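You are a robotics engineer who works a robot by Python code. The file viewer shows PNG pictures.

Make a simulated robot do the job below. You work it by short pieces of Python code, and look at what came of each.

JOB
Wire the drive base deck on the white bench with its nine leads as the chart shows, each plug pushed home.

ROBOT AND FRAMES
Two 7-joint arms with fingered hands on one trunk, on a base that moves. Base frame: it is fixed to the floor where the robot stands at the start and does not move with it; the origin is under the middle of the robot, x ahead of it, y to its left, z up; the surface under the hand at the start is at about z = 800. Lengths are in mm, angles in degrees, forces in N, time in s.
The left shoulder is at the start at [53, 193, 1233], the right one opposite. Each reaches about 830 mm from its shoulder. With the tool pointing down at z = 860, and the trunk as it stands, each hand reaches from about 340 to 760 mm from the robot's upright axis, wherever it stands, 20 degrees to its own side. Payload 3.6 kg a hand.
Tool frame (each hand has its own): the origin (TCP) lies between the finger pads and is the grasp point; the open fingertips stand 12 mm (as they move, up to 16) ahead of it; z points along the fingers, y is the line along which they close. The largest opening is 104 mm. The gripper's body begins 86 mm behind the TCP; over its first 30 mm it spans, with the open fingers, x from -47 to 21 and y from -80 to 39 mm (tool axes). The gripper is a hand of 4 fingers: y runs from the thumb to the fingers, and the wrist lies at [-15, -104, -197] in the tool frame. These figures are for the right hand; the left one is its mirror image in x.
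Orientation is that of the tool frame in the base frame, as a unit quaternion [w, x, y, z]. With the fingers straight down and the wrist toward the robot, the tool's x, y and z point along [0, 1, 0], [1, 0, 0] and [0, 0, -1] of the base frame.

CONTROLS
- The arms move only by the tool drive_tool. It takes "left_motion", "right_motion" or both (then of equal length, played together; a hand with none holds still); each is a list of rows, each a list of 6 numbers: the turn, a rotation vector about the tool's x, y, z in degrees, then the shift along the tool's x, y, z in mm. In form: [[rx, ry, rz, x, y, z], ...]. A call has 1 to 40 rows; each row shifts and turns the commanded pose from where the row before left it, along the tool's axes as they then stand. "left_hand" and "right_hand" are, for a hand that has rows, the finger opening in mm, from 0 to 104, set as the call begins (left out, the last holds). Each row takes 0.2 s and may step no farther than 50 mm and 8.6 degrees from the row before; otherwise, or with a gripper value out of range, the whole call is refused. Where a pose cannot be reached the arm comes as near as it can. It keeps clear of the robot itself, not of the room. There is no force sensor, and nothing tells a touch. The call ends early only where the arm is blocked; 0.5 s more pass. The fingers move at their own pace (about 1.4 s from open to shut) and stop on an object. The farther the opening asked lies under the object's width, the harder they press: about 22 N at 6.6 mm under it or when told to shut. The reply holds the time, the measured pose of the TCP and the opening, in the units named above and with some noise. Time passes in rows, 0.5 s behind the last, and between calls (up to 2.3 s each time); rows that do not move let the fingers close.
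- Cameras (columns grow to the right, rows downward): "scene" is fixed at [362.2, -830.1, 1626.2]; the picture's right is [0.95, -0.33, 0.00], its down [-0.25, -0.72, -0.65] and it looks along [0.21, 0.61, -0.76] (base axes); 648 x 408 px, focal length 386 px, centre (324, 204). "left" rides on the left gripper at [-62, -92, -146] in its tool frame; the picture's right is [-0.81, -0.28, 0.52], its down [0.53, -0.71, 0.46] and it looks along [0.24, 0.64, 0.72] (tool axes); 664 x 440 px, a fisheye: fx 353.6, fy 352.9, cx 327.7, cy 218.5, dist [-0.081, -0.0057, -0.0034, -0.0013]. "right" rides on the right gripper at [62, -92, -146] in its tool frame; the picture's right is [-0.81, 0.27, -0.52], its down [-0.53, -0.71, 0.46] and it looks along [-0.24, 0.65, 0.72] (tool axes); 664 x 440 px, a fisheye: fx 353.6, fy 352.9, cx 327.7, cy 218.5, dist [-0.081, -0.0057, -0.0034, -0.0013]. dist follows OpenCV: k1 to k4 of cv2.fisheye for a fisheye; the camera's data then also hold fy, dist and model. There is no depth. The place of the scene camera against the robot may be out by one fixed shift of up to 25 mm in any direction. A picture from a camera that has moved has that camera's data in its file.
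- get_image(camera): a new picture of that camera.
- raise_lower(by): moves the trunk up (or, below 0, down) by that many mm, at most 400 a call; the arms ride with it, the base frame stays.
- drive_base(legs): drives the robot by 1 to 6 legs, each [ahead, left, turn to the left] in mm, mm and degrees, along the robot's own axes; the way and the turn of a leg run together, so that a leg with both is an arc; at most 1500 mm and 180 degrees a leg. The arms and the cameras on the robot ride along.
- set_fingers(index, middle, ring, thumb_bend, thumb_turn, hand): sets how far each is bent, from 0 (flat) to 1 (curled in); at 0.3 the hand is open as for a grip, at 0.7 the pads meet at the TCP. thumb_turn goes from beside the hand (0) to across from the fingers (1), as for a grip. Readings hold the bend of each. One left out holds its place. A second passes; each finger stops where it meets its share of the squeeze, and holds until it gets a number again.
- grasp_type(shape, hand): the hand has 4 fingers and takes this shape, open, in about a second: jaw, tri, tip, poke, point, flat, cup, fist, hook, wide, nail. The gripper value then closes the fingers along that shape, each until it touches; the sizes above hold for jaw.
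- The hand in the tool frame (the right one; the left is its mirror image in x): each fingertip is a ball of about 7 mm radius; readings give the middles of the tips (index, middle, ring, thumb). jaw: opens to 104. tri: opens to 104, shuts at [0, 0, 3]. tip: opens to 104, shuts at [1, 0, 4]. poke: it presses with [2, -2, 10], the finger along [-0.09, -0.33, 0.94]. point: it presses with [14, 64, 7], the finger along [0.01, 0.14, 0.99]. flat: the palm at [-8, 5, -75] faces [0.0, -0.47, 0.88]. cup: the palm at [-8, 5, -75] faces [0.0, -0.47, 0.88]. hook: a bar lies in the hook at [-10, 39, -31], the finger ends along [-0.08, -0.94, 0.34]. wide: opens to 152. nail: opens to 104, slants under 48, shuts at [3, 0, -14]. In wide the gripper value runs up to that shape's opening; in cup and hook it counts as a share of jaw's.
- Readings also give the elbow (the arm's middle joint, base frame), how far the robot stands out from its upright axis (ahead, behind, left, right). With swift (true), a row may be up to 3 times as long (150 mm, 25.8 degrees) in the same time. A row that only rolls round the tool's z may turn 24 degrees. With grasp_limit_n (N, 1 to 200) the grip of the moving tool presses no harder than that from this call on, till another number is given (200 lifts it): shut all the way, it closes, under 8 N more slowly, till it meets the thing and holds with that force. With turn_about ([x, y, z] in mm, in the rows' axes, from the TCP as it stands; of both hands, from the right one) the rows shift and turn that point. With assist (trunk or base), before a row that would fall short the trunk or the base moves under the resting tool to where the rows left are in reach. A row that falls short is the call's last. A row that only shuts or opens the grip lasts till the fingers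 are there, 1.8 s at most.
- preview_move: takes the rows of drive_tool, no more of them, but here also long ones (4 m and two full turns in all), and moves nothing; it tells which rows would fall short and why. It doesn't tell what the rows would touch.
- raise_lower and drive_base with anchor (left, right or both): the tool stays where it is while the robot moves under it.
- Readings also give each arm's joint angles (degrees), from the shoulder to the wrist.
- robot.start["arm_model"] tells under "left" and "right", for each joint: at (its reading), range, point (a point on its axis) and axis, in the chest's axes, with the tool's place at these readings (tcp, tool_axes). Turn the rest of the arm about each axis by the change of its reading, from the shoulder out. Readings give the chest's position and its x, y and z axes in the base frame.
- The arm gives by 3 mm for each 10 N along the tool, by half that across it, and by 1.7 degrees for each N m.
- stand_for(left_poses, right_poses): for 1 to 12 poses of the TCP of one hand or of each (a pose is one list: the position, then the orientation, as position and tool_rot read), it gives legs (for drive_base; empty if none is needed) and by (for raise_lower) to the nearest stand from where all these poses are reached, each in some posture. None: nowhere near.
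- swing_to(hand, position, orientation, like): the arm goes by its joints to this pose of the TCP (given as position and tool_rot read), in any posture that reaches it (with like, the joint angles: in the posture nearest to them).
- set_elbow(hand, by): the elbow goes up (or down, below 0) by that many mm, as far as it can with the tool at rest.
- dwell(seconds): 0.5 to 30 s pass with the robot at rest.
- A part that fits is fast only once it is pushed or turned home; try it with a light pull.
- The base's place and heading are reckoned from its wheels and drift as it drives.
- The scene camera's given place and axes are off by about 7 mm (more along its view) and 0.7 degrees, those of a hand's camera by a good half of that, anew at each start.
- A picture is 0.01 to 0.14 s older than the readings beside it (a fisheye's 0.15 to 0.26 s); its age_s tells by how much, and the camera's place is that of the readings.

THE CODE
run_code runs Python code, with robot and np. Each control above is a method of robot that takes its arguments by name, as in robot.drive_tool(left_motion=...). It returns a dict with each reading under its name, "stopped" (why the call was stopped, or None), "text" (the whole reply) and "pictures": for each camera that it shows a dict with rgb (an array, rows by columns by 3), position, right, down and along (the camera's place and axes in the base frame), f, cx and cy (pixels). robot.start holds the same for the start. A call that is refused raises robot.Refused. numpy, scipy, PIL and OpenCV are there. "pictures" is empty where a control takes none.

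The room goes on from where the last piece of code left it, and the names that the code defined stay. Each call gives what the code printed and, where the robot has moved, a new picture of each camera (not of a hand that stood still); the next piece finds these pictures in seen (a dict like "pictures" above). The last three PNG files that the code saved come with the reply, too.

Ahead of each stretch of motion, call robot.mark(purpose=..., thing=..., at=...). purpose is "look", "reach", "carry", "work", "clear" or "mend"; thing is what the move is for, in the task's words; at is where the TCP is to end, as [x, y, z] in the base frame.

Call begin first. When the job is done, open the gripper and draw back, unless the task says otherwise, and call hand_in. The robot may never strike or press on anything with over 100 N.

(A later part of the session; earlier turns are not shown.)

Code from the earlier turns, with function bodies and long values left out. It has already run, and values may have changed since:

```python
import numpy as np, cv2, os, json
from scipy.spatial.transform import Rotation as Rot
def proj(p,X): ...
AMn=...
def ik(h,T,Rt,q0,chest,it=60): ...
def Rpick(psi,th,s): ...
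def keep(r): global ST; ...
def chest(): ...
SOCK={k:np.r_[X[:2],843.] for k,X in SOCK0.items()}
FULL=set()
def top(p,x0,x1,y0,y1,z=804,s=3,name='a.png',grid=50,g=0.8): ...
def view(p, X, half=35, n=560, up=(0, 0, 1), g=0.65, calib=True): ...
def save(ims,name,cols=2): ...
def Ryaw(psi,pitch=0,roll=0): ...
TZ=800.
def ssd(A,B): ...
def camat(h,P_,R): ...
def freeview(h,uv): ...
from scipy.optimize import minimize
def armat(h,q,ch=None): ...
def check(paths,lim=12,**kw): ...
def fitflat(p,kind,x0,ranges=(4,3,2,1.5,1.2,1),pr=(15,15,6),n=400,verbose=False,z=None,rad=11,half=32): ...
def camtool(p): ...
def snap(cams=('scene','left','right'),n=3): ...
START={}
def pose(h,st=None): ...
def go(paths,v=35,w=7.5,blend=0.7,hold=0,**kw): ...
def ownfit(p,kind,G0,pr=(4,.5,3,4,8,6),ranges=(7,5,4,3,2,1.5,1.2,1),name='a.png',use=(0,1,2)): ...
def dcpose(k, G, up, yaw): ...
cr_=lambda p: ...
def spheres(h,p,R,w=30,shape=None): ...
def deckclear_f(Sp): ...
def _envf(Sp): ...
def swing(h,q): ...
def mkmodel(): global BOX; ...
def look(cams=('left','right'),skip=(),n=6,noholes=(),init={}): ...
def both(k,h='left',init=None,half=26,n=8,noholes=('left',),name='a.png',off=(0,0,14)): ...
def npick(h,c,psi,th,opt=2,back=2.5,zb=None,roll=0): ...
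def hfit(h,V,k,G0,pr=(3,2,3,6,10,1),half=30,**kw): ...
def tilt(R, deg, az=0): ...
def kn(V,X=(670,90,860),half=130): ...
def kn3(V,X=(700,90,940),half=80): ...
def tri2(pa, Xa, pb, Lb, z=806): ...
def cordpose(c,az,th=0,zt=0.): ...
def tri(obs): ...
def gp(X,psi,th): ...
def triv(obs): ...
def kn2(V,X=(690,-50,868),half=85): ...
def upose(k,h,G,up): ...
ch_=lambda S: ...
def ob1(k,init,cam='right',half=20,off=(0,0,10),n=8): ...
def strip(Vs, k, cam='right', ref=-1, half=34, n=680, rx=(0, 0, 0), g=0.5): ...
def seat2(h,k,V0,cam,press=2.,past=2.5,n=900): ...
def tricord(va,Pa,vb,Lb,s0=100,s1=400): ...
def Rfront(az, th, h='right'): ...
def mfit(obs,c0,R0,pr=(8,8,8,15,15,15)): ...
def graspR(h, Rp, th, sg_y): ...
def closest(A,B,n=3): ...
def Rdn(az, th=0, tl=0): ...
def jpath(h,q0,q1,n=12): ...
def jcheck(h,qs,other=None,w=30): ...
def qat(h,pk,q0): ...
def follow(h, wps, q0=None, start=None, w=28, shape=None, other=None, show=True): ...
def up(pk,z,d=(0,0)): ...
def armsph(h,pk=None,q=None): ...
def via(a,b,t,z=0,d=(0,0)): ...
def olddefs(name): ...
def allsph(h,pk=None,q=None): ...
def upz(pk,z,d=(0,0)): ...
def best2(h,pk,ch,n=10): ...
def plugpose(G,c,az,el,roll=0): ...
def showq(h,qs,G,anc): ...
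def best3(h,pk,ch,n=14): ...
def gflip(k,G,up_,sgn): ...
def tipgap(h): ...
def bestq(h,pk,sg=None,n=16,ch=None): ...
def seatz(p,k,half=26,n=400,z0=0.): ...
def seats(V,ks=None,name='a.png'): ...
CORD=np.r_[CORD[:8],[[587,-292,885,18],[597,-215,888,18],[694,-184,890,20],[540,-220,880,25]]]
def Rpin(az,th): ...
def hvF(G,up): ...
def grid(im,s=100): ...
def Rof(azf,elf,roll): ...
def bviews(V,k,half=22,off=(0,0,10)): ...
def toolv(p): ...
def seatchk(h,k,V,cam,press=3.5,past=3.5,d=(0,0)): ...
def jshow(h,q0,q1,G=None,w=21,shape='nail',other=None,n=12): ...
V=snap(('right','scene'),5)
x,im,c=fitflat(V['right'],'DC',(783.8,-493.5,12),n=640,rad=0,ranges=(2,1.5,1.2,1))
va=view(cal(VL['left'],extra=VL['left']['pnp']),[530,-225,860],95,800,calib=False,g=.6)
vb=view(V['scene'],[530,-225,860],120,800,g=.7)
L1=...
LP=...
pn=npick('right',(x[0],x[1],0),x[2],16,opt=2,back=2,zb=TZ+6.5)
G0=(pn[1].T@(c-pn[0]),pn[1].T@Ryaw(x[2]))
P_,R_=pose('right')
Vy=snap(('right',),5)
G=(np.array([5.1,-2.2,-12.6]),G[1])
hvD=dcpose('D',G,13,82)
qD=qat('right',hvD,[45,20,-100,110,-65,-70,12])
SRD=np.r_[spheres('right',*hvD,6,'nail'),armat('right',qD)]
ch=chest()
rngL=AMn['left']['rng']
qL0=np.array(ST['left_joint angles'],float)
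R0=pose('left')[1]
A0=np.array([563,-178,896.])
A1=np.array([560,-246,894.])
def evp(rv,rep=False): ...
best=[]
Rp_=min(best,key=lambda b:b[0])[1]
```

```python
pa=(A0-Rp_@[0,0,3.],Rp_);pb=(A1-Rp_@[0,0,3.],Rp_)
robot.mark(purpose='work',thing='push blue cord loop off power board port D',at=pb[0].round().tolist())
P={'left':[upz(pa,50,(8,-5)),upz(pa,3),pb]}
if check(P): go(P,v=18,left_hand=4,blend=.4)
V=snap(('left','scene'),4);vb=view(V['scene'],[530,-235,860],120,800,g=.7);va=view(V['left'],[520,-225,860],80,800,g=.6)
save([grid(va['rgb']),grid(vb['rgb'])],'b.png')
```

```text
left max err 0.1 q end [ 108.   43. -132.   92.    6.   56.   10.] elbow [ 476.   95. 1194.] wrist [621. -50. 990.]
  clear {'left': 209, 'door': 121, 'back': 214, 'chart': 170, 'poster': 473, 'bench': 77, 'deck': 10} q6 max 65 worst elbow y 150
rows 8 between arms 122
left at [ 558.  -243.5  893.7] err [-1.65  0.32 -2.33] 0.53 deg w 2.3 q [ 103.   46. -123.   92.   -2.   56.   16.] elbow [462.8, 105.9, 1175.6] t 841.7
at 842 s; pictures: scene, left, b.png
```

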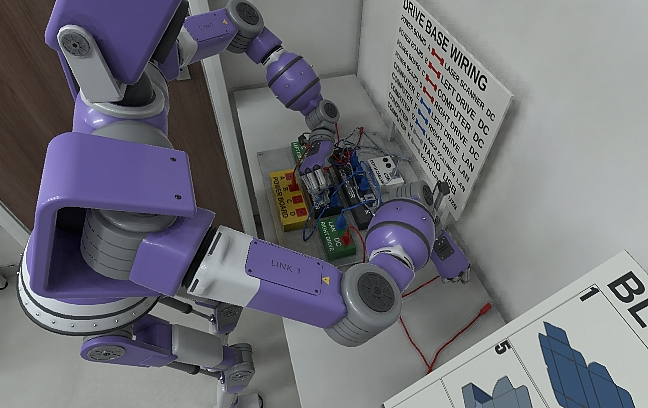

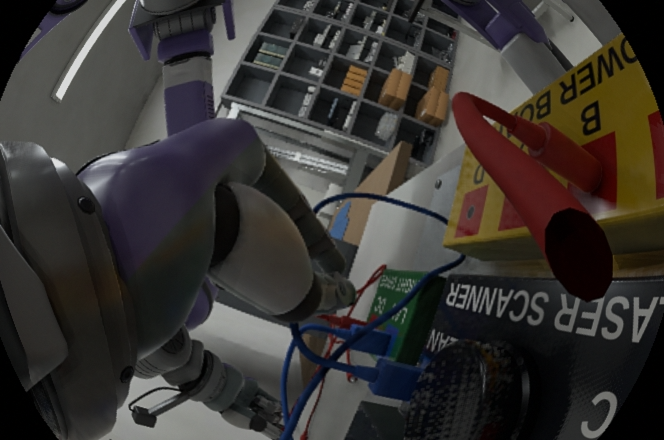

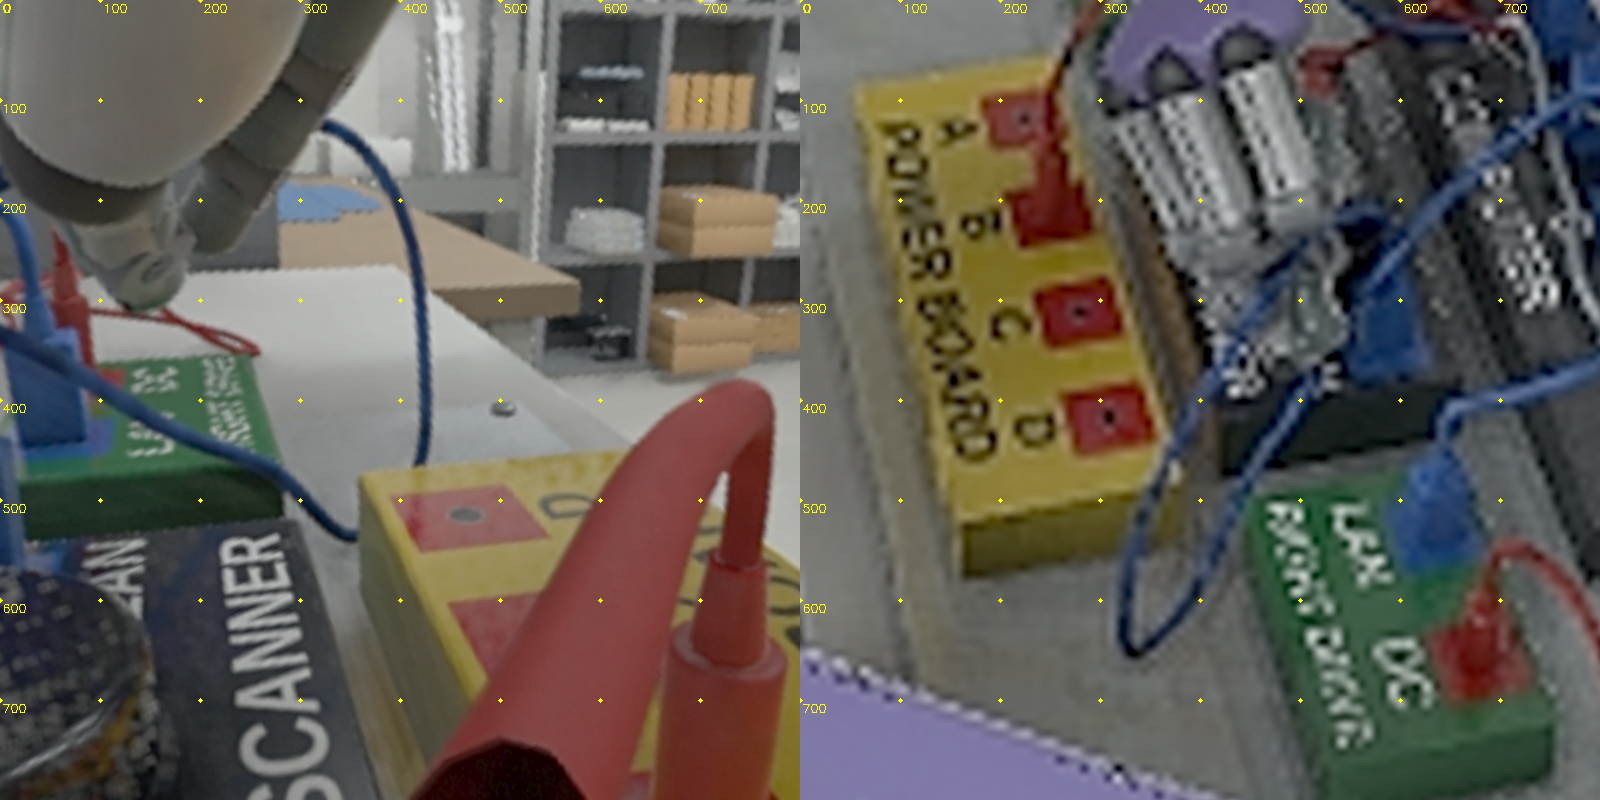

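```python
SL=np.r_[spheres('left',*pose('left'),3),armat('left',np.array(ST['left_joint angles'],float))]
qc=np.array(ST['right_joint angles'],float)
qm=qat('right',(np.array([680,-440,905.]),Rpick(52,14,-1)),[52,18,-45,110,0,-95,85]);jshow('right',qc,qm,G,6,other=SL)
for yw in (82,95):
    hvD=dcpose('D',G,13,yw);hi=upz(hvD,55,(-8,-95));
    for seed in ([47,25,-90,125,-45,-60,0],[20,35,-55,125,-50,-35,-5]):
        qd=qat('right',hi,seed);jshow('right',qm,qd,G,6,other=SL);follow('right',[upz(hvD,55,(-15,-45)),upz(hvD,42,(-10,0)),hvD,upz(hvD,-22)],q0=qd,start=hi,w=6,shape='nail',other=SL)
```

```text
q [ 48.  29. -39. 118.   5. -99.  83.] err 0.2 elbow [ 376. -623.  988.]
[ 775. -494.  842.] low 846 ('tip', array([ 797., -486.,  856.])) {'chart': 40, 'bench': 45} body 232 other 156
[ 754. -460.  839.] low 844 ('tip', array([ 776., -449.,  852.])) {'bench': 43} body 231 other 136
[ 736. -435.  844.] low 849 ('tip', array([ 756., -422.,  856.])) {'poster': 43, 'bench': 48} body 229 other 125
[ 720. -421.  855.] low 860 ('tip', array([ 738., -406.,  867.])) {'poster': 37} body 225 other 125
[ 706. -418.  869.] low 875 ('tip', array([ 722., -400.,  882.])) {'poster': 30} body 217 other 133
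[ 693. -424.  887.] low 892 ('tip', array([ 707., -405.,  899.])) {'poster': 29} body 210 other 137
[ 680. -440.  905.] low 909 ('tip', array([ 693., -420.,  918.])) {'poster': 34} body 197 other 145
q [ 43.  43. -92. 139. -54. -65.  -1.] err 0.0 elbow [ 319. -680. 1000.]
[ 680. -440.  905.] low 909 ('tip', array([ 693., -420.,  918.])) {'poster': 34} body 197 other 145
[ 668. -426.  899.] low 897 ('tip', array([ 673., -401.,  906.])) {'poster': 32} body 182 other 89
[ 651. -409.  896.] low 890 ('tip', array([ 648., -382.,  896.])) {'poster': 31} body 161 other 70
[ 628. -388.  898.] low 889 ('tip', array([ 617., -364.,  890.])) {'poster': 32, 'deck': 44} body 137 other 87
[ 597. -363.  904.] low 894 ('tip', array([ 582., -347.,  889.])) {'poster': 33, 'deck': 21} body 102 other 50
[ 559. -337.  914.] low 890 ('tip', array([ 542., -329.,  894.])) {'poster': 35, 'deck': 37} body 71 other 34
[ 512. -312.  930.] low 886 ('tip', array([ 498., -312.,  907.])) {'poster': 39} body 43 other 42
n 7 err 0.0 margin 5 {'poster': 41, 'bench': 39, 'deck': 7} body 21 other 17 q [ 41  23 -93 114 -59 -63   4] elbow [ 327. -584.  949.]
q [ 15.  38. -63. 139. -51. -46. -18.] err 0.0 elbow [ 212. -661.  971.]
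[ 680. -440.  905.] low 909 ('tip', array([ 693., -420.,  918.])) {'poster': 34} body 197 other 145
[ 663. -430.  887.] low 886 ('tip', array([ 667., -404.,  895.])) {'poster': 45} body 184 other 92
[ 642. -416.  877.] low 872 ('tip', array([ 638., -389.,  878.])) {} body 159 other 81
[ 617. -397.  875.] low 868 ('tip', array([ 606., -373.,  869.])) {'deck': 41} body 135 other 98
[ 588. -373.  884.] low 875 ('tip', array([ 572., -356.,  870.])) {'deck': 7} body 109 other 61
[ 553. -344.  902.] low 886 ('tip', array([ 536., -335.,  883.])) {'deck': 33} body 75 other 37
[ 512. -312.  930.] low 886 ('tip', array([ 498., -312.,  907.])) {} body 43 other 42
n 7 err 0.1 margin 5 {'bench': 39, 'deck': 7} body 8 other 17 q [ 16  19 -67 114 -64 -41 -11] elbow [ 213. -564.  928.]
q [ 49.  52. -93. 140. -52. -48.   4.] err 0.1 elbow [ 326. -717. 1040.]
[ 680. -440.  905.] low 909 ('tip', array([ 693., -420.,  918.])) {'poster': 34} body 197 other 145
[ 678. -428.  908.] low 904 ('tip', array([ 682., -402.,  915.])) {'poster': 26} body 184 other 97
[ 668. -410.  911.] low 902 ('tip', array([ 662., -383.,  911.])) {'poster': 20} body 171 other 79
[ 646. -387.  914.] low 903 ('tip', array([ 634., -364.,  906.])) {'poster': 16} body 151 other 98
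[ 613. -360.  918.] low 906 ('tip', array([ 596., -346.,  903.])) {'poster': 14, 'deck': 35} body 123 other 59
[ 568. -334.  923.] low 893 ('tip', array([ 551., -328.,  902.])) {'poster': 15, 'deck': 38} body 98 other 33
[ 511. -309.  930.] low 887 ('tip', array([ 498., -312.,  907.])) {'poster': 19} body 77 other 50
n 7 err 0.1 margin 4 {'poster': 19, 'bench': 21, 'deck': 7} body 48 other 19 q [ 45  30 -94 117 -56 -48   6] elbow [ 341. -621.  970.]
q [ 21.  49. -63. 140. -42. -34. -17.] err 0.2 elbow [ 241. -704. 1005.]
[ 680. -440.  905.] low 909 ('tip', array([ 693., -420.,  918.])) {'poster': 34} body 197 other 145
[ 670. -433.  894.] low 892 ('tip', array([ 674., -407.,  902.])) {'poster': 38} body 187 other 101
[ 655. -420.  888.] low 882 ('tip', array([ 649., -394.,  889.])) {'poster': 46} body 171 other 91
[ 633. -401.  888.] low 879 ('tip', array([ 619., -378.,  882.])) {} body 153 other 108
[ 603. -375.  895.] low 886 ('tip', array([ 585., -360.,  882.])) {'deck': 22} body 131 other 69
[ 563. -343.  909.] low 889 ('tip', array([ 545., -338.,  890.])) {'deck': 32} body 103 other 43
[ 511. -309.  931.] low 887 ('tip', array([ 498., -312.,  907.])) {} body 77 other 50
n 7 err 0.1 margin 4 {'bench': 21, 'deck': 7} body 48 other 19 q [ 21  27 -67 117 -52 -30 -16] elbow [ 238. -604.  941.]
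at 842 s; pictures: none, as the robot has not moved
```

```python
hvD=dcpose('D',G,13,94);hi=upz(hvD,45,(0,-190))
qm=qat('right',(np.array([680,-455,905.]),Rpick(52,14,-1)),[52,18,-45,110,0,-95,85])
qd=qat('right',hi,[21,49,-63,135,-42,-34,-17]);jshow('right',qm,qd,G,6,other=SL)
tail=[upz(hvD,58,(-22,-90)),upz(hvD,50,(-16,-20)),upz(hvD,22,(-4,0)),hvD]
follow('right',tail,q0=qd,start=hi,w=6,shape='nail',other=SL)
```

```text
q [ 47.  31. -37. 118.   7. -98.  82.] err 0.0 elbow [ 370. -634.  991.]
q [  2.  64. -40. 138. -63. -19.  14.] err 0.1 elbow [ 199. -758. 1077.]
[ 680. -455.  905.] low 909 ('tip', array([ 693., -435.,  918.])) {'poster': 30} body 200 other 155
[ 681. -483.  897.] low 893 ('tip', array([ 687., -458.,  906.])) {'poster': 43} body 198 other 134
[ 673. -498.  899.] low 889 ('tip', array([ 672., -471.,  901.])) {} body 192 other 136
[ 655. -496.  907.] low 893 ('tip', array([ 647., -471.,  901.])) {} body 183 other 163
[ 625. -477.  916.] low 897 ('tip', array([ 612., -458.,  901.])) {} body 175 other 171
[ 581. -444.  920.] low 880 ('tip', array([ 566., -436.,  900.])) {} body 159 other 137
[ 519. -404.  920.] low 877 ('tip', array([ 506., -407.,  897.])) {} body 143 other 123
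n 9 err 0.2 margin 3 {'bench': 40, 'deck': 29} body 43 other 22 q [ 22  27 -68 121 -47 -34 -20] elbow [ 243. -605.  941.]
at 842 s; pictures: none, as the robot has not moved
```

```python
hi=upz(hvD,45,(-5,-160));qd=qat('right',hi,[21,49,-63,135,-42,-34,-17]);jshow('right',qm,qd,G,6,other=SL)
robot.mark(purpose='carry',thing='red plug of lead R1 to power board port D',at=hvD[0].round().tolist())
swing('right',qm);swing('right',qd);print(ST['right_gripper_width'],tipgap('right'))
P={'right':tail}
if check(P): go(P,v=22)
V=both('D','right',half=26,name='b.png',off=(0,0,14),noholes=('right',));M=hfit('right',V,'D',G,pr=(3,2,3,6,10,.1))
```

```text
q [ 10.  60. -50. 139. -55. -23.   2.] err 0.0 elbow [ 211. -745. 1054.]
[ 680. -455.  905.] low 909 ('tip', array([ 693., -435.,  918.])) {'poster': 30} body 200 other 155
[ 677. -469.  895.] low 892 ('tip', array([ 682., -444.,  904.])) {'poster': 40} body 195 other 125
[ 666. -473.  893.] low 884 ('tip', array([ 663., -446.,  895.])) {} body 186 other 122
[ 647. -465.  897.] low 884 ('tip', array([ 636., -441.,  890.])) {} body 173 other 149
[ 616. -443.  903.] low 890 ('tip', array([ 601., -426.,  889.])) {} body 161 other 136
[ 573. -412.  911.] low 880 ('tip', array([ 556., -404.,  891.])) {} body 139 other 103
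[ 514. -374.  920.] low 877 ('tip', array([ 501., -377.,  897.])) {} body 120 other 101
stopped None q [ 46.  30. -35. 119.   6. -98.  80.] pos [681.0, -455.4, 904.7] elbow [364.4, -629.0, 983.0] t 843.9
stopped None q [  8.  58. -48. 139. -54. -22.   1.] pos [513.4, -373.5, 917.1] elbow [205.0, -742.1, 1050.5] t 847.1
4.2 20.4
right max err 0.2 q end [ 22.  27. -68. 122. -46. -34. -22.] elbow [ 241. -604.  938.] wrist [ 342. -333.  943.]
  clear {'left': 589, 'door': 484, 'back': 366, 'chart': 326, 'poster': 114, 'bench': 40, 'deck': 29} q6 max 41 worst elbow y -760
rows 8 between arms 23
right at [ 522.2 -214.7  875.9] err [ 2.76 -0.58  0.54] 0.14 deg w 4.3 q [ 22.  27. -67. 122. -46. -33. -22.] elbow [240.6, -602.9, 938.4] t 850.4
left 0 384 med 0.31 [-0.02  0.19 -0.01 -2.69 -2.07  1.39] sd [0.09 0.09 0.21]
right 0 674 med 0.41 [ 0.22 -0.38  0.21  1.15  3.93 -1.58] sd [0.18 0.19 0.1 ]
left picture right [-0.93  0.37  0.  ] elev 21 px/mm 15.0
right picture right [ 0.59 -0.81  0.  ] elev 1 px/mm 15.0
x [ 0.56  2.5   1.11 -2.2  -7.29  0.  ] 
sd [0.08 0.1  0.07 0.54 0.28 0.1 ] inl [32, 83] med res 0.52
tip-socket [-1.11  0.84 12.57] lean x,y deg [-7.07  2.  ] yaw -82.3 | G [  5.9   -4.71 -13.53] axis [0.99 0.02 0.15] vis-kin [-0.3   3.28 -0.47]
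at 851 s; pictures: scene, right, b.png, a.png
```

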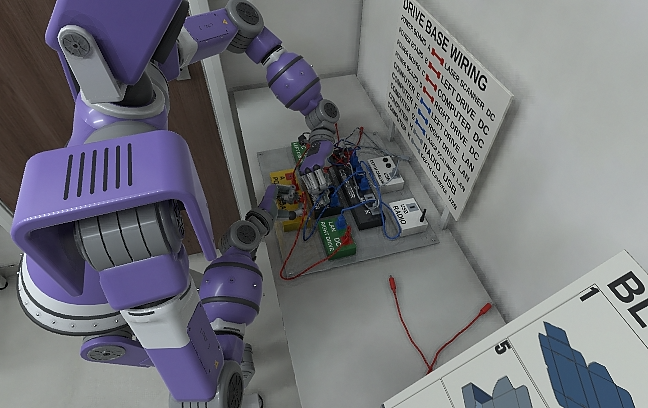

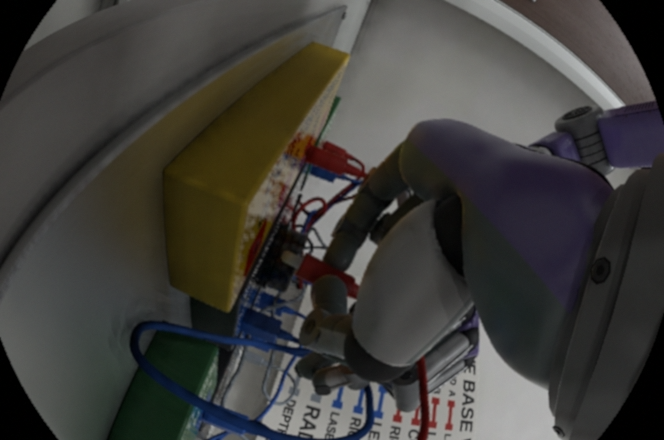

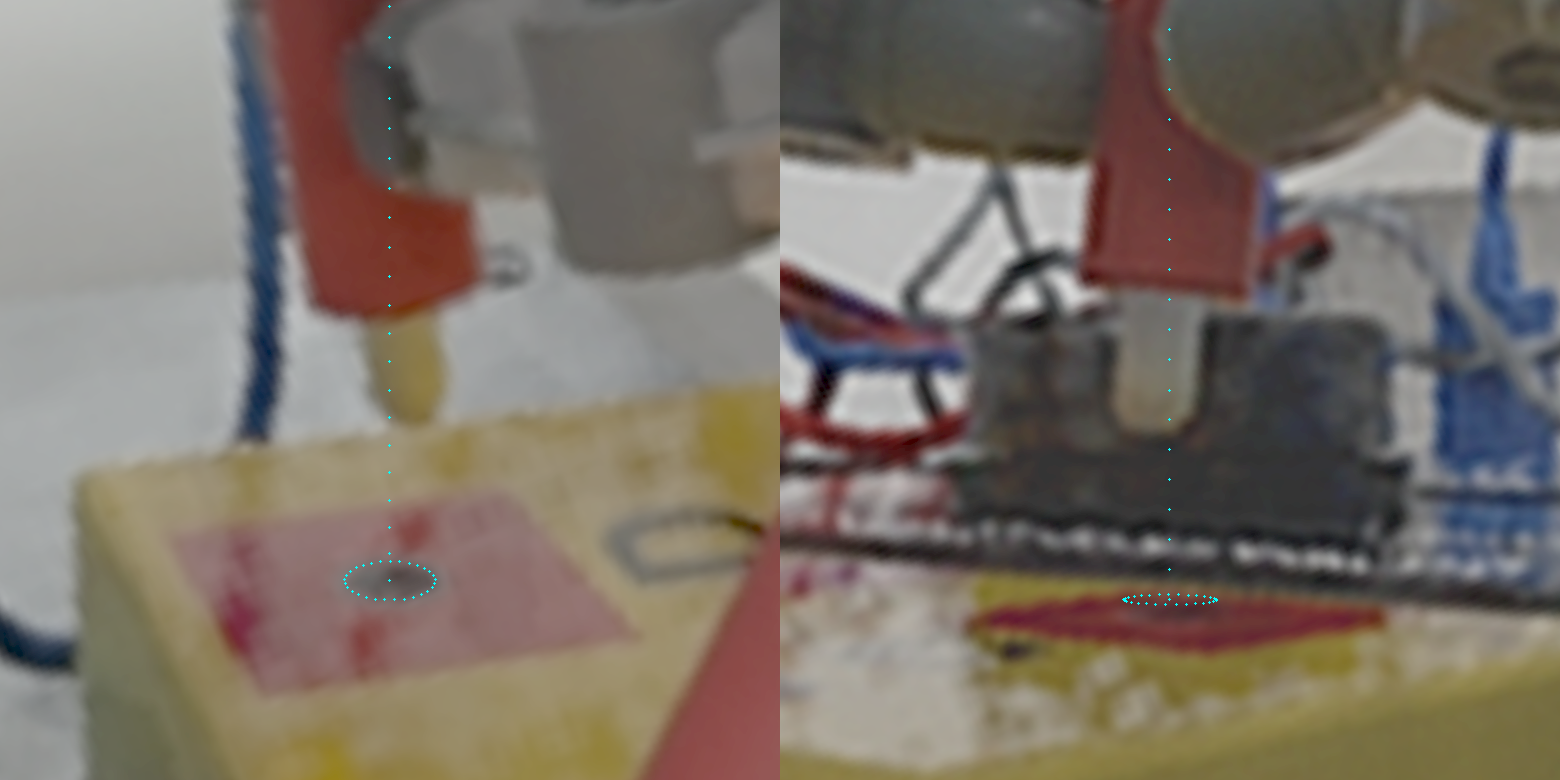

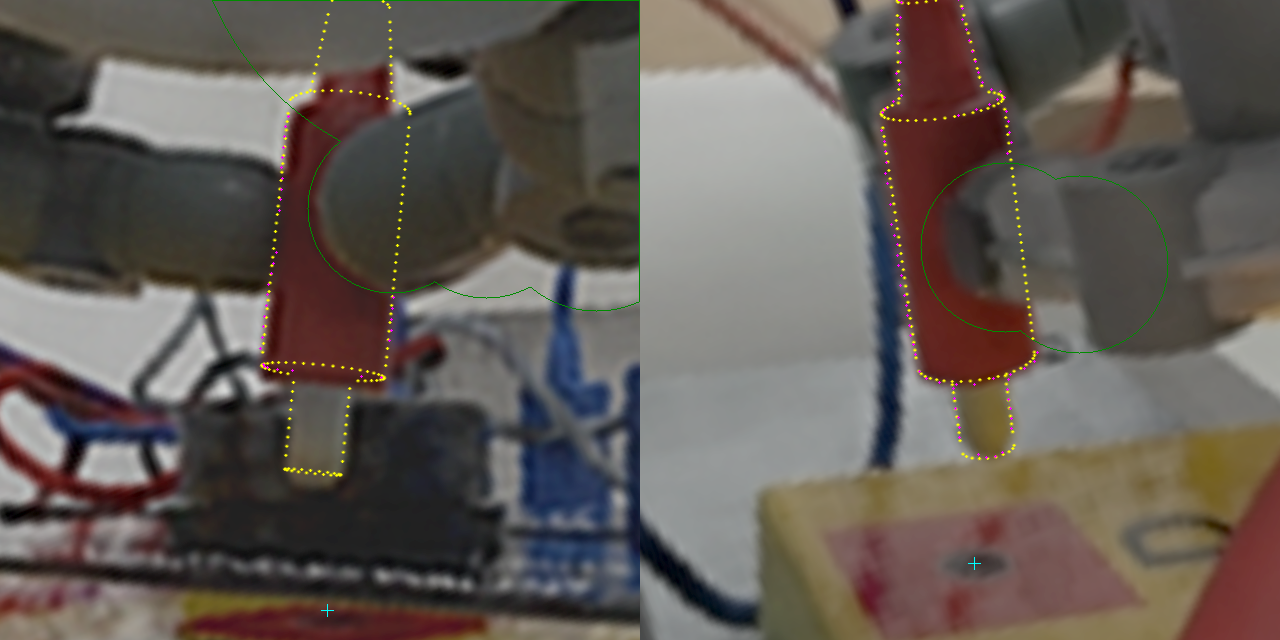

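```python
G=M['G'];P_,R_=pose('right');go({'right':[(P_+[1.3,-0.5,-9.3],R_)]},v=5)
V=both('D','right',init=V,half=16,name='b.png',off=(0,0,7),noholes=('right',));M=hfit('right',V,'D',G,pr=(3,2,3,6,10,.1))
```

```text
right at [ 522.6 -215.3  863.7] err [ 1.86 -0.68 -2.36] 0.12 deg w 4.3 q [ 21.  26. -66. 120. -48. -31. -20.] elbow [237.2, -602.6, 938.4] t 852.3
left 0 365 med 0.33 [-0.05  0.23  0.   -2.64 -2.1   1.29] sd [0.1  0.09 0.23]
right 0 697 med 0.60 [ 0.19 -0.31  0.04  0.51  4.37 -0.14] sd [0.21 0.22 0.11]
left picture right [-0.93  0.37  0.  ] elev 23 px/mm 24.4
right picture right [ 0.59 -0.81  0.  ] elev -0 px/mm 24.4
x [ 0.13  0.01 -0.29  1.92 -0.85  0.  ] 
sd [0.08 0.1  0.06 0.44 0.25 0.1 ] inl [29, 85] med res 0.44
tip-socket [-0.4  -0.15  1.72] lean x,y deg [-7.84 -0.01] yaw -82.2 | G [  5.99  -4.71 -13.22] axis [ 0.99 -0.01  0.14] vis-kin [0.05 3.61 1.  ]
at 853 s; pictures: scene, right, b.png, a.png
```

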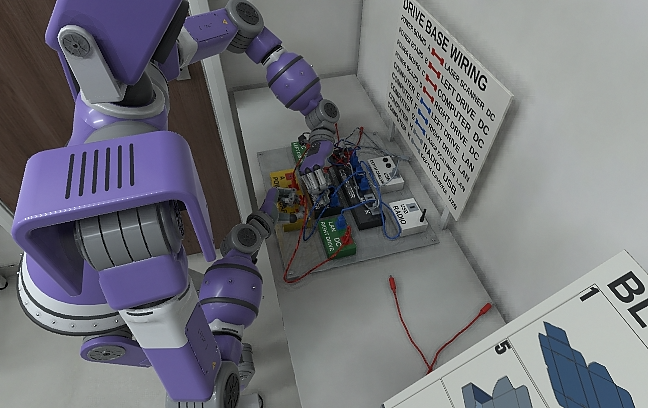

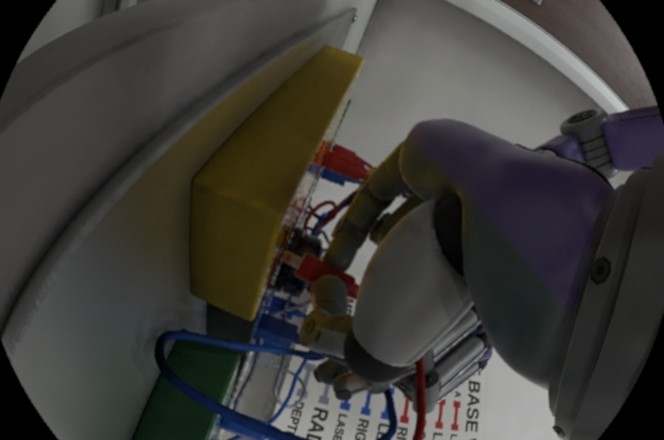

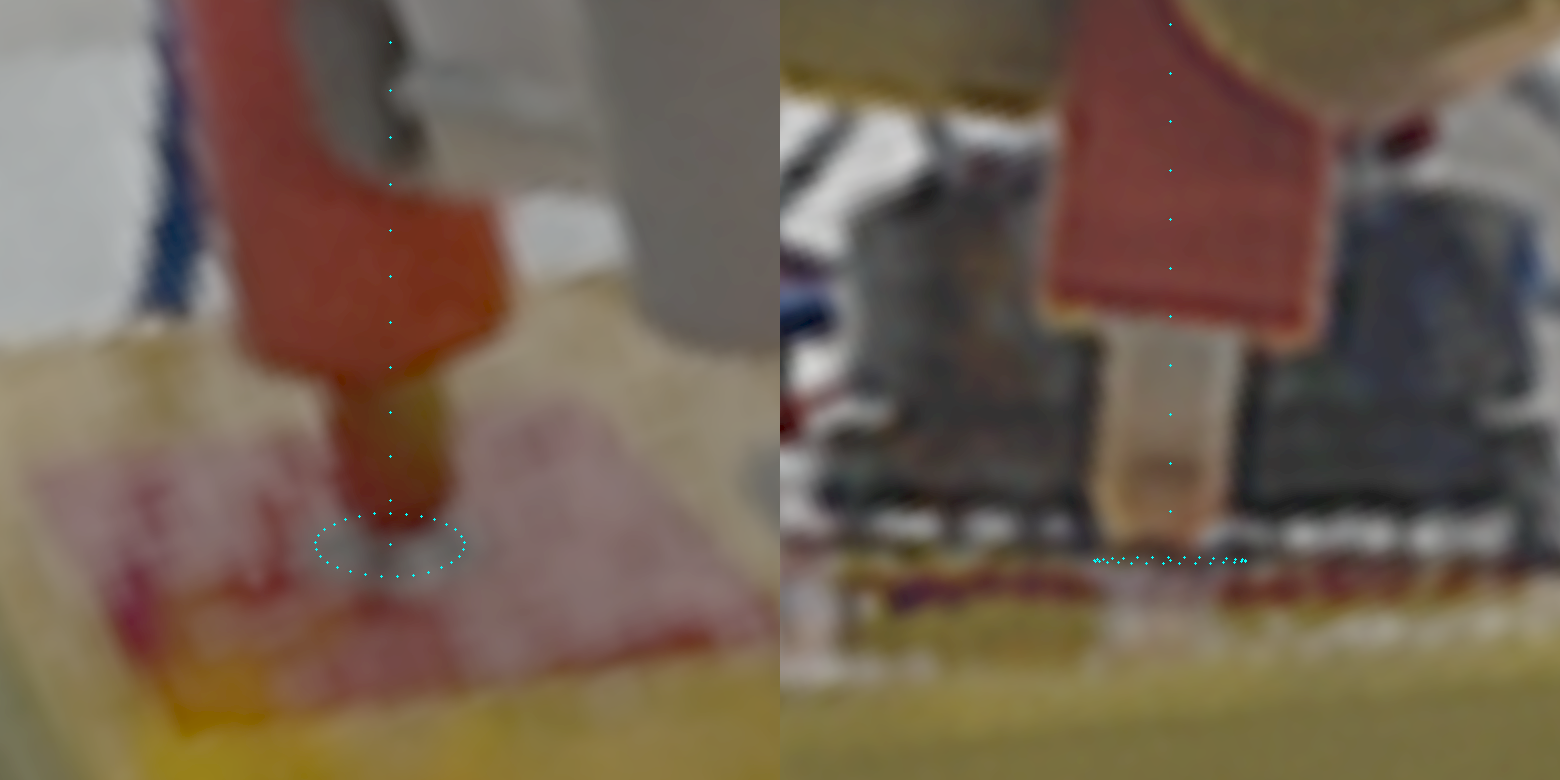

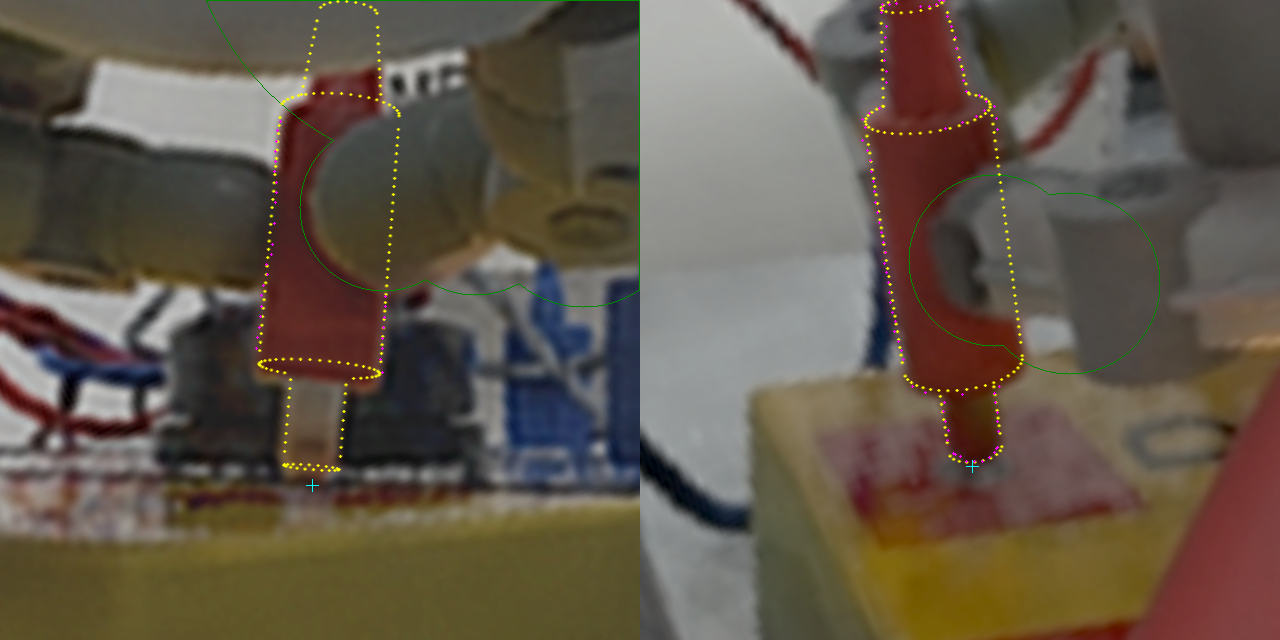

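```python
robot.mark(purpose='work',thing='push red plug home in power board port D',at=[519,-215,852])
G=M['G'];P_,R_=pose('right');go({'right':[(P_+[0.4,0,-0.8],R_),(P_+[0.3,0,-4.2],R_),(P_+[-2.2,0,-6.8],R_)]},v=2,blend=.2)
V=both('D','right',init=V,half=16,name='b.png',off=(0,0,7),noholes=('right',));M=hfit('right',V,'D',G,pr=(3,2,3,6,10,.1));print(ST['right_fingertips'])
```

```text
right at [ 519.7 -215.   858.5] err [ 1.16 -0.38 -0.76] 0.24 deg w 4.2 q [ 20.  26. -66. 119. -50. -30. -19.] elbow [230.2, -603.6, 937.0] t 854.0
left 0 367 med 0.31 [-0.05  0.23 -0.01 -3.25 -1.26  1.5 ] sd [0.1  0.09 0.23]
right 0 768 med 0.60 [ 0.07 -0.14  0.07  0.68  3.14  0.42] sd [0.23 0.19 0.09]
left picture right [-0.93  0.37  0.  ] elev 23 px/mm 24.4
right picture right [ 0.58 -0.81  0.  ] elev -2 px/mm 24.4
x [-0.95  0.01 -0.38  1.88  6.27  0.  ] 
sd [0.1  0.1  0.07 0.69 0.38 0.1 ] inl [39, 70] med res 0.44
tip-socket [-0.5  -1.12 -2.6 ] lean x,y deg [-1.62 -1.5 ] yaw -81.9 | G [  4.99  -4.71 -12.97] axis [ 0.97 -0.05  0.25] vis-kin [-0.02  2.89  1.14]
[[7.1, 8.7, -12.9], [-8.2, -1.8, -58.5], [-24.7, -3.9, -65.2], [2.0, -11.4, -15.3]]
at 855 s; pictures: scene, right, b.png, a.png
```

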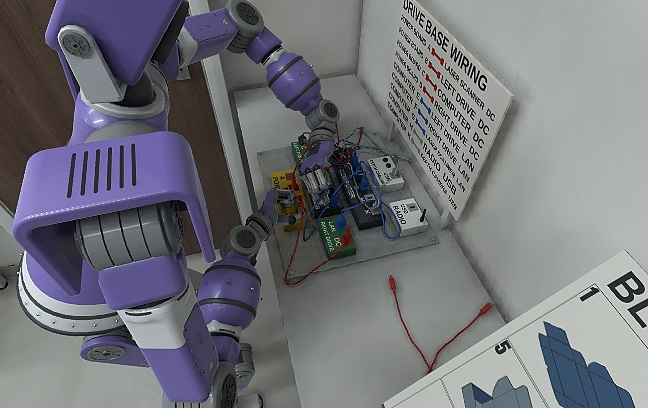

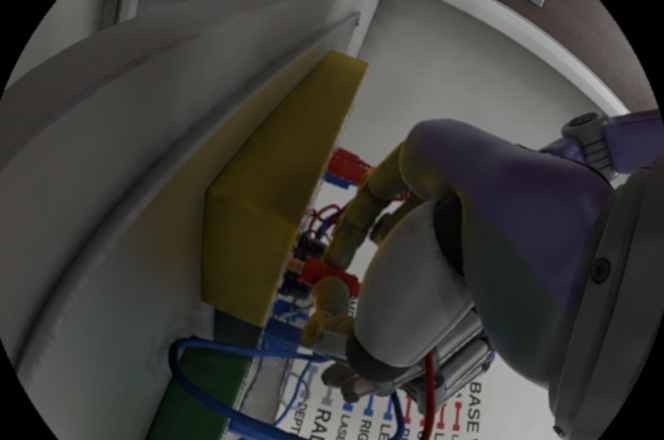

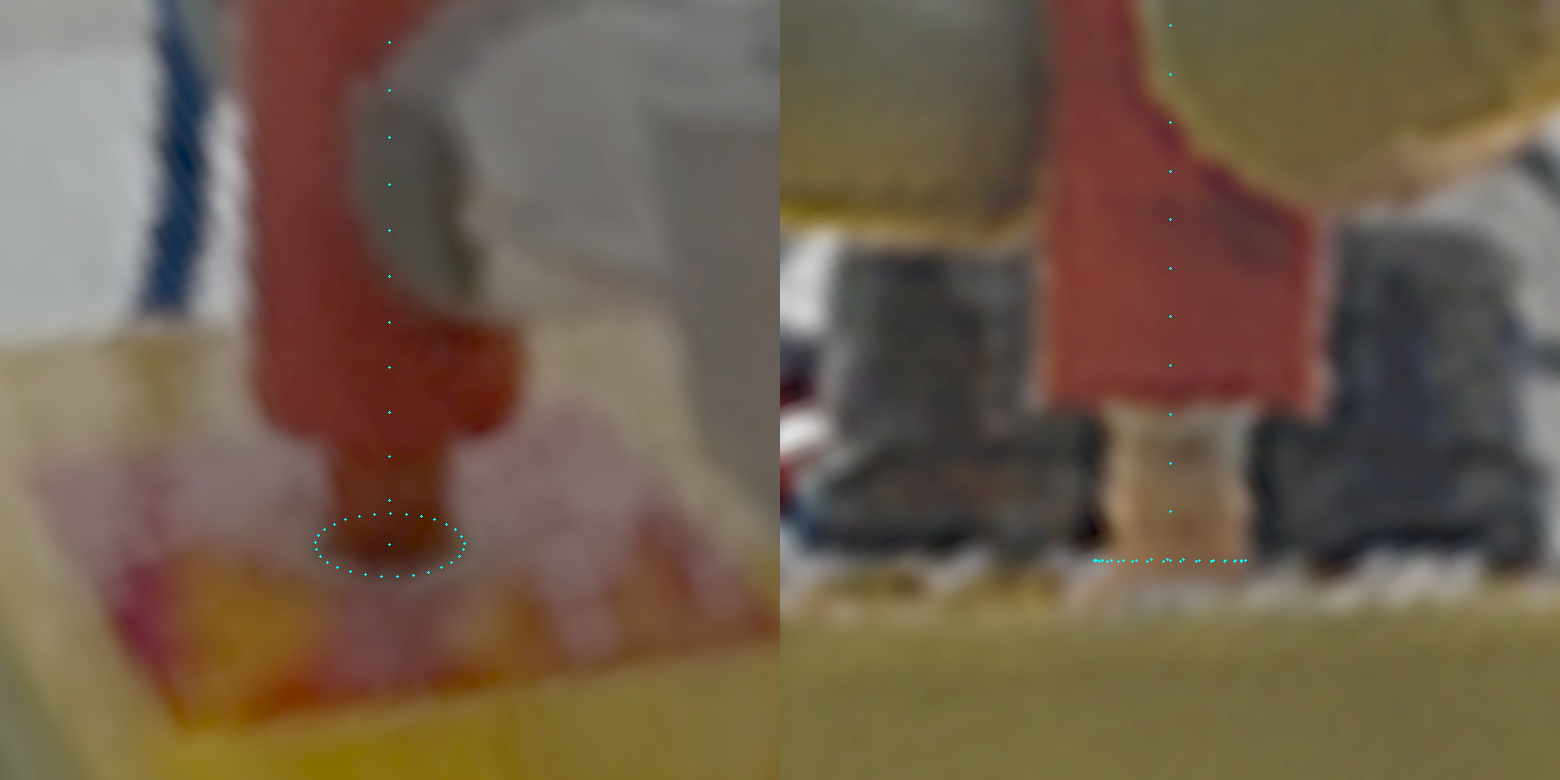

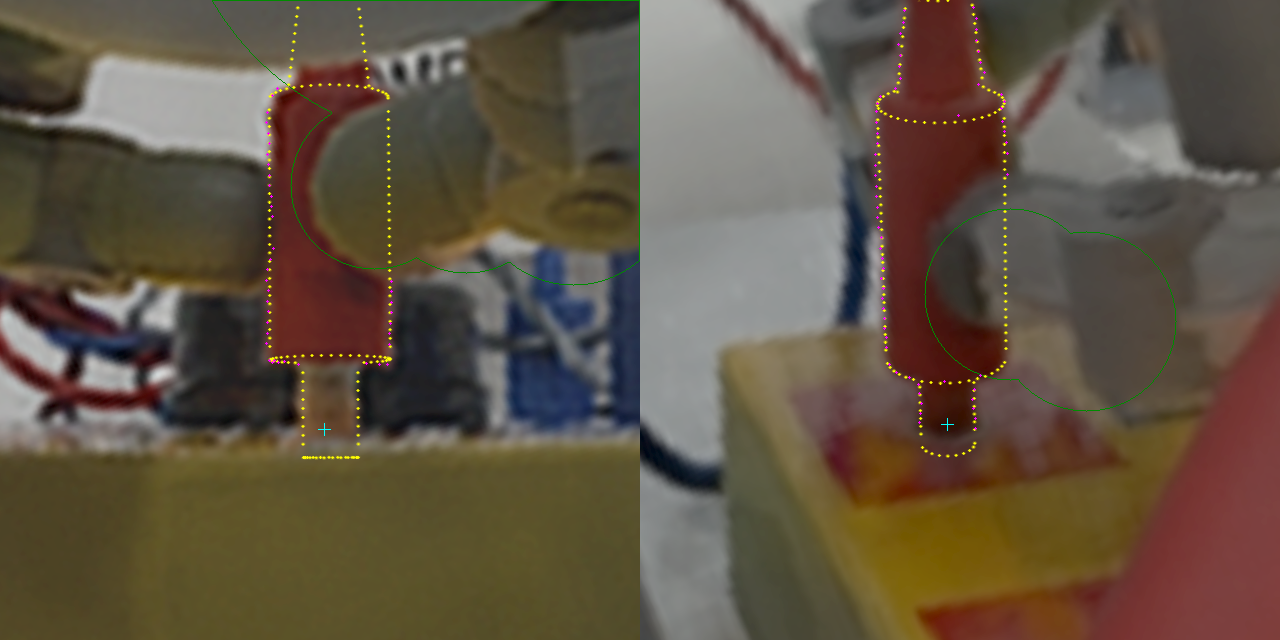

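```python
G=M['G'];P_,R_=pose('right');go({'right':[(P_+[-0.4,0,-9.5],R_)]},v=2.5)
V=look(('left',),skip=('D',),n=6,init={'left':V['left']['pnp']});x,im=seatz(V['left'],'D');print(x,ST['right_fingertips'])
Va,Vb=seatchk('right','D',V,'left',press=3)
```

```text
right at [ 518.7 -213.8  851.1] err [0.56 0.82 1.34] 0.14 deg w 4.3 q [ 19.  26. -65. 117. -52. -29. -18.] elbow [226.9, -599.7, 938.5] t 856.1
left 0 350 med 0.33 [-0.05  0.21  0.02 -3.31 -1.21  1.5 ] sd [0.1  0.09 0.24]
[-0.3   0.13  0.13] [[3.7, 7.4, -13.2], [-8.2, -1.8, -58.5], [-24.7, -3.9, -65.2], [2.2, -11.4, -14.8]]
right at [ 519.  -215.2  850.4] err [ 0.86 -0.58  3.64] 0.24 deg w 4.3 q [ 19.  26. -65. 117. -52. -28. -17.] elbow [228.1, -597.0, 935.2] t 857.0
left 0 352 med 0.32 [-0.06  0.22  0.01 -3.21 -1.8   0.64] sd [0.1  0.09 0.24]
pressed [-0.15  0.09  0.5 ] [[3.7, 7.4, -13.2], [-8.2, -1.8, -58.5], [-24.7, -3.9, -65.2], [2.2, -11.4, -14.8]]
right at [ 520.4 -215.6  853.4] err [ 2.26 -0.98 -0.5 ] 0.24 deg w 5.0 q [ 19.  26. -65. 117. -51. -29. -18.] elbow [227.0, -598.6, 937.4] t 858.7
left 0 358 med 0.32 [-0.04  0.18 -0.01 -3.29 -1.75  0.95] sd [0.1  0.09 0.23]
pulled [ 0.22 -0.06  0.24] [[4.7, 7.5, -13.2], [-8.2, -1.8, -58.5], [-24.7, -3.9, -65.2], [3.8, -11.9, -15.1]]
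at 859 s; pictures: scene, right, a.png
```

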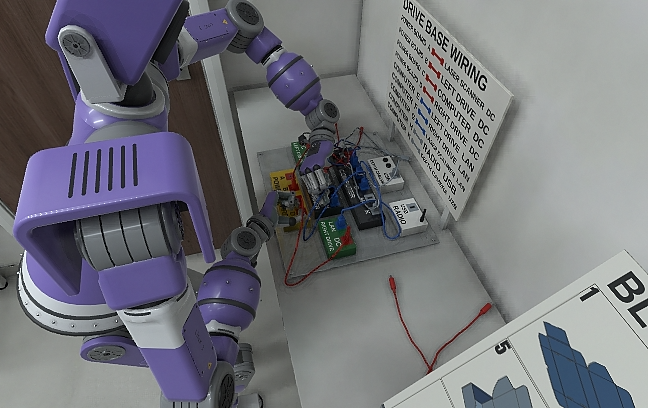

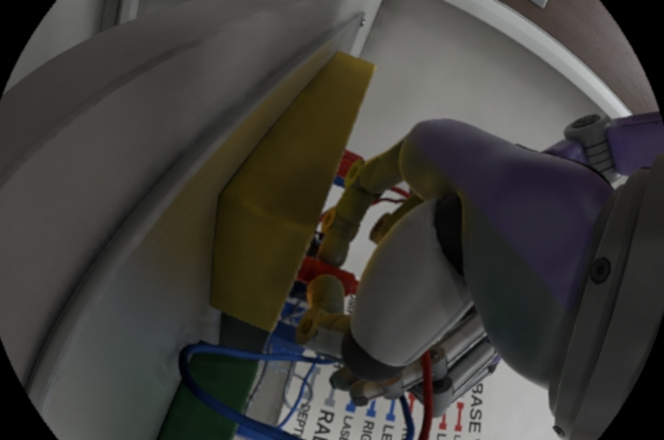

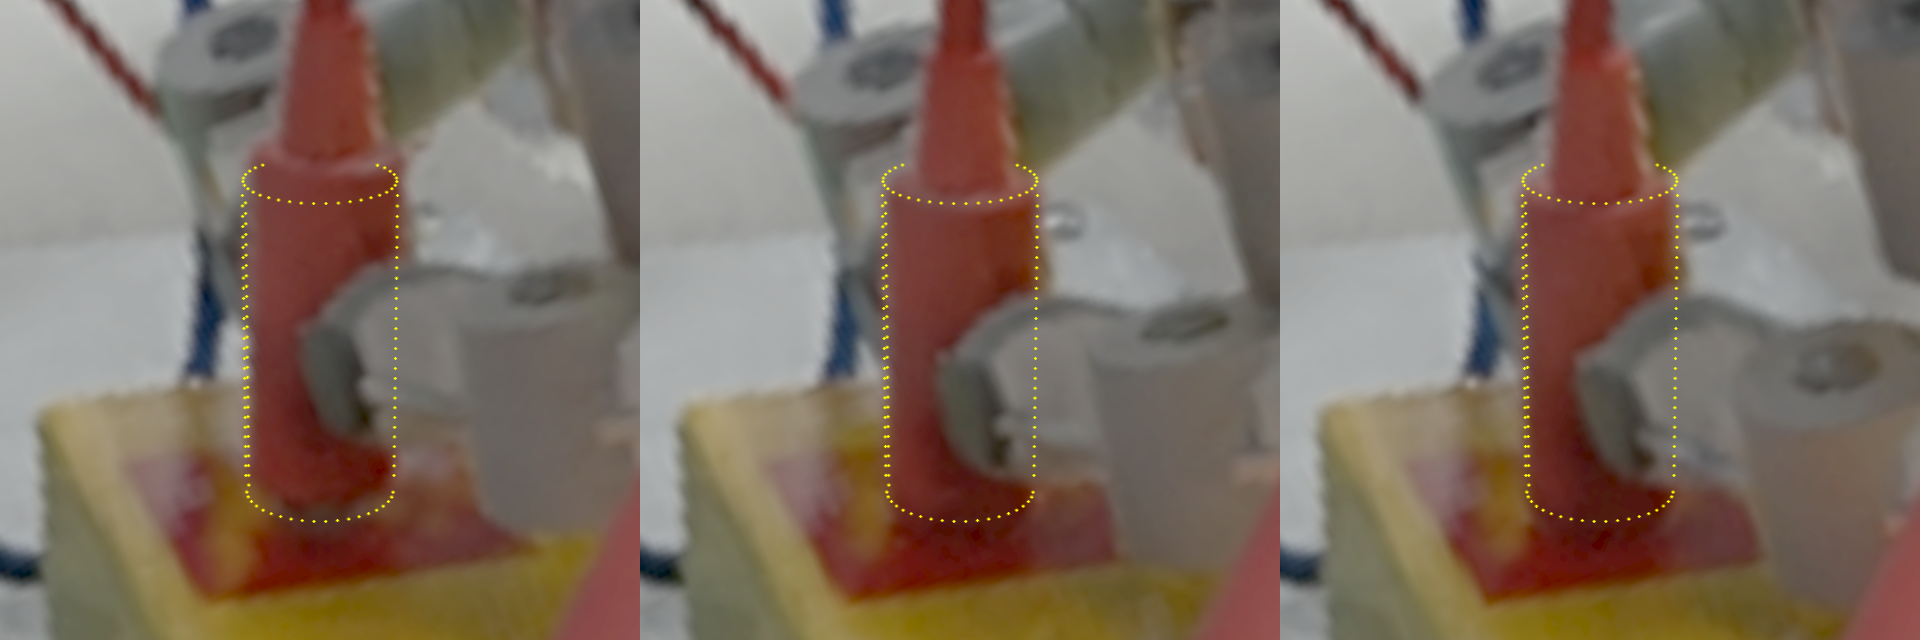

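```python
FULL.add('D');mkmodel()
Vs=snap(('scene',),5)
xa,ia,ca=fitflat(Vs['scene'],'DC',(650,-462,80),n=450);xb,ib,cb=fitflat(Vs['scene'],'DC',(822,-584,20),n=450);print(xa,xb)
top(Vs['scene'],380,900,-740,260,z=806,s=1.8,name='b.png');save([ia,ib],'a.png')
print('R2b right',best3('right',npick('right',(*xb[:2],0),xb[2],16,opt=2,back=2,zb=TZ+6.5),chest()))
print('R2a right',best3('right',npick('right',(*xa[:2],0),xa[2],16,opt=2,back=2,zb=TZ+6.5),chest()))
for th in (22,28): print('R2a left',th,best3('left',npick('left',(*xa[:2],0),xa[2],th,opt=2,back=2,zb=TZ+6.5),chest()))
for c_,ps in (((700,-450),-50),((650,-440),-50),((640,-440),130),((600,-440),-90),((600,-440),180)):
    print(c_,ps,best3('left',npick('left',(*c_,0),ps,22,opt=2,back=2,zb=TZ+6.5),chest()))
```

```text
[ 648.25 -469.35   77.56] [ 818.75 -584.12   20.33]
R2b right s40 m41 c52 [62, 21, -37, 61, -1, -74, 100] e[439, -585, 1014] / s24 m24 c36 [92, 31, -105, 61, -140, 63, -49] e[494, -624, 1124]
R2a right s34 m34 c71 [29, 38, -30, 110, 16, -60, 58] e[286, -669, 979]
R2a left 22 none
R2a left 28 none
(700, -450) -50 s13 m13 c33 [71, -10, -85, 62, 6, -82, 127] e[463, -185, 1032] / s5 m5 c38 [51, -18, -51, 62, 152, 77, -76] e[388, -221, 983]
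(650, -440) -50 s-16 m2 c70 [34, -21, -42, 76, -43, -77, 94] e[313, -232, 955] / s10 m10 c57 [85, -8, -109, 76, -154, 86, -31] e[501, -172, 1080]
(640, -440) 130 none
(600, -440) -90 s24 m25 c24 [38, 2, -55, 96, -8, -67, 66] e[334, -116, 932] / s-64 m2 c60 [20, -18, -31, 96, 162, 60, -144] e[247, -211, 935]
(600, -440) 180 s22 m22 c51 [85, -1, -95, 48, 117, -56, -51] e[509, -138, 1082] / s17 m17 c21 [68, -6, -52, 48, -107, 76, 131] e[465, -159, 1025]
at 859 s; pictures: b.png, a.png
```

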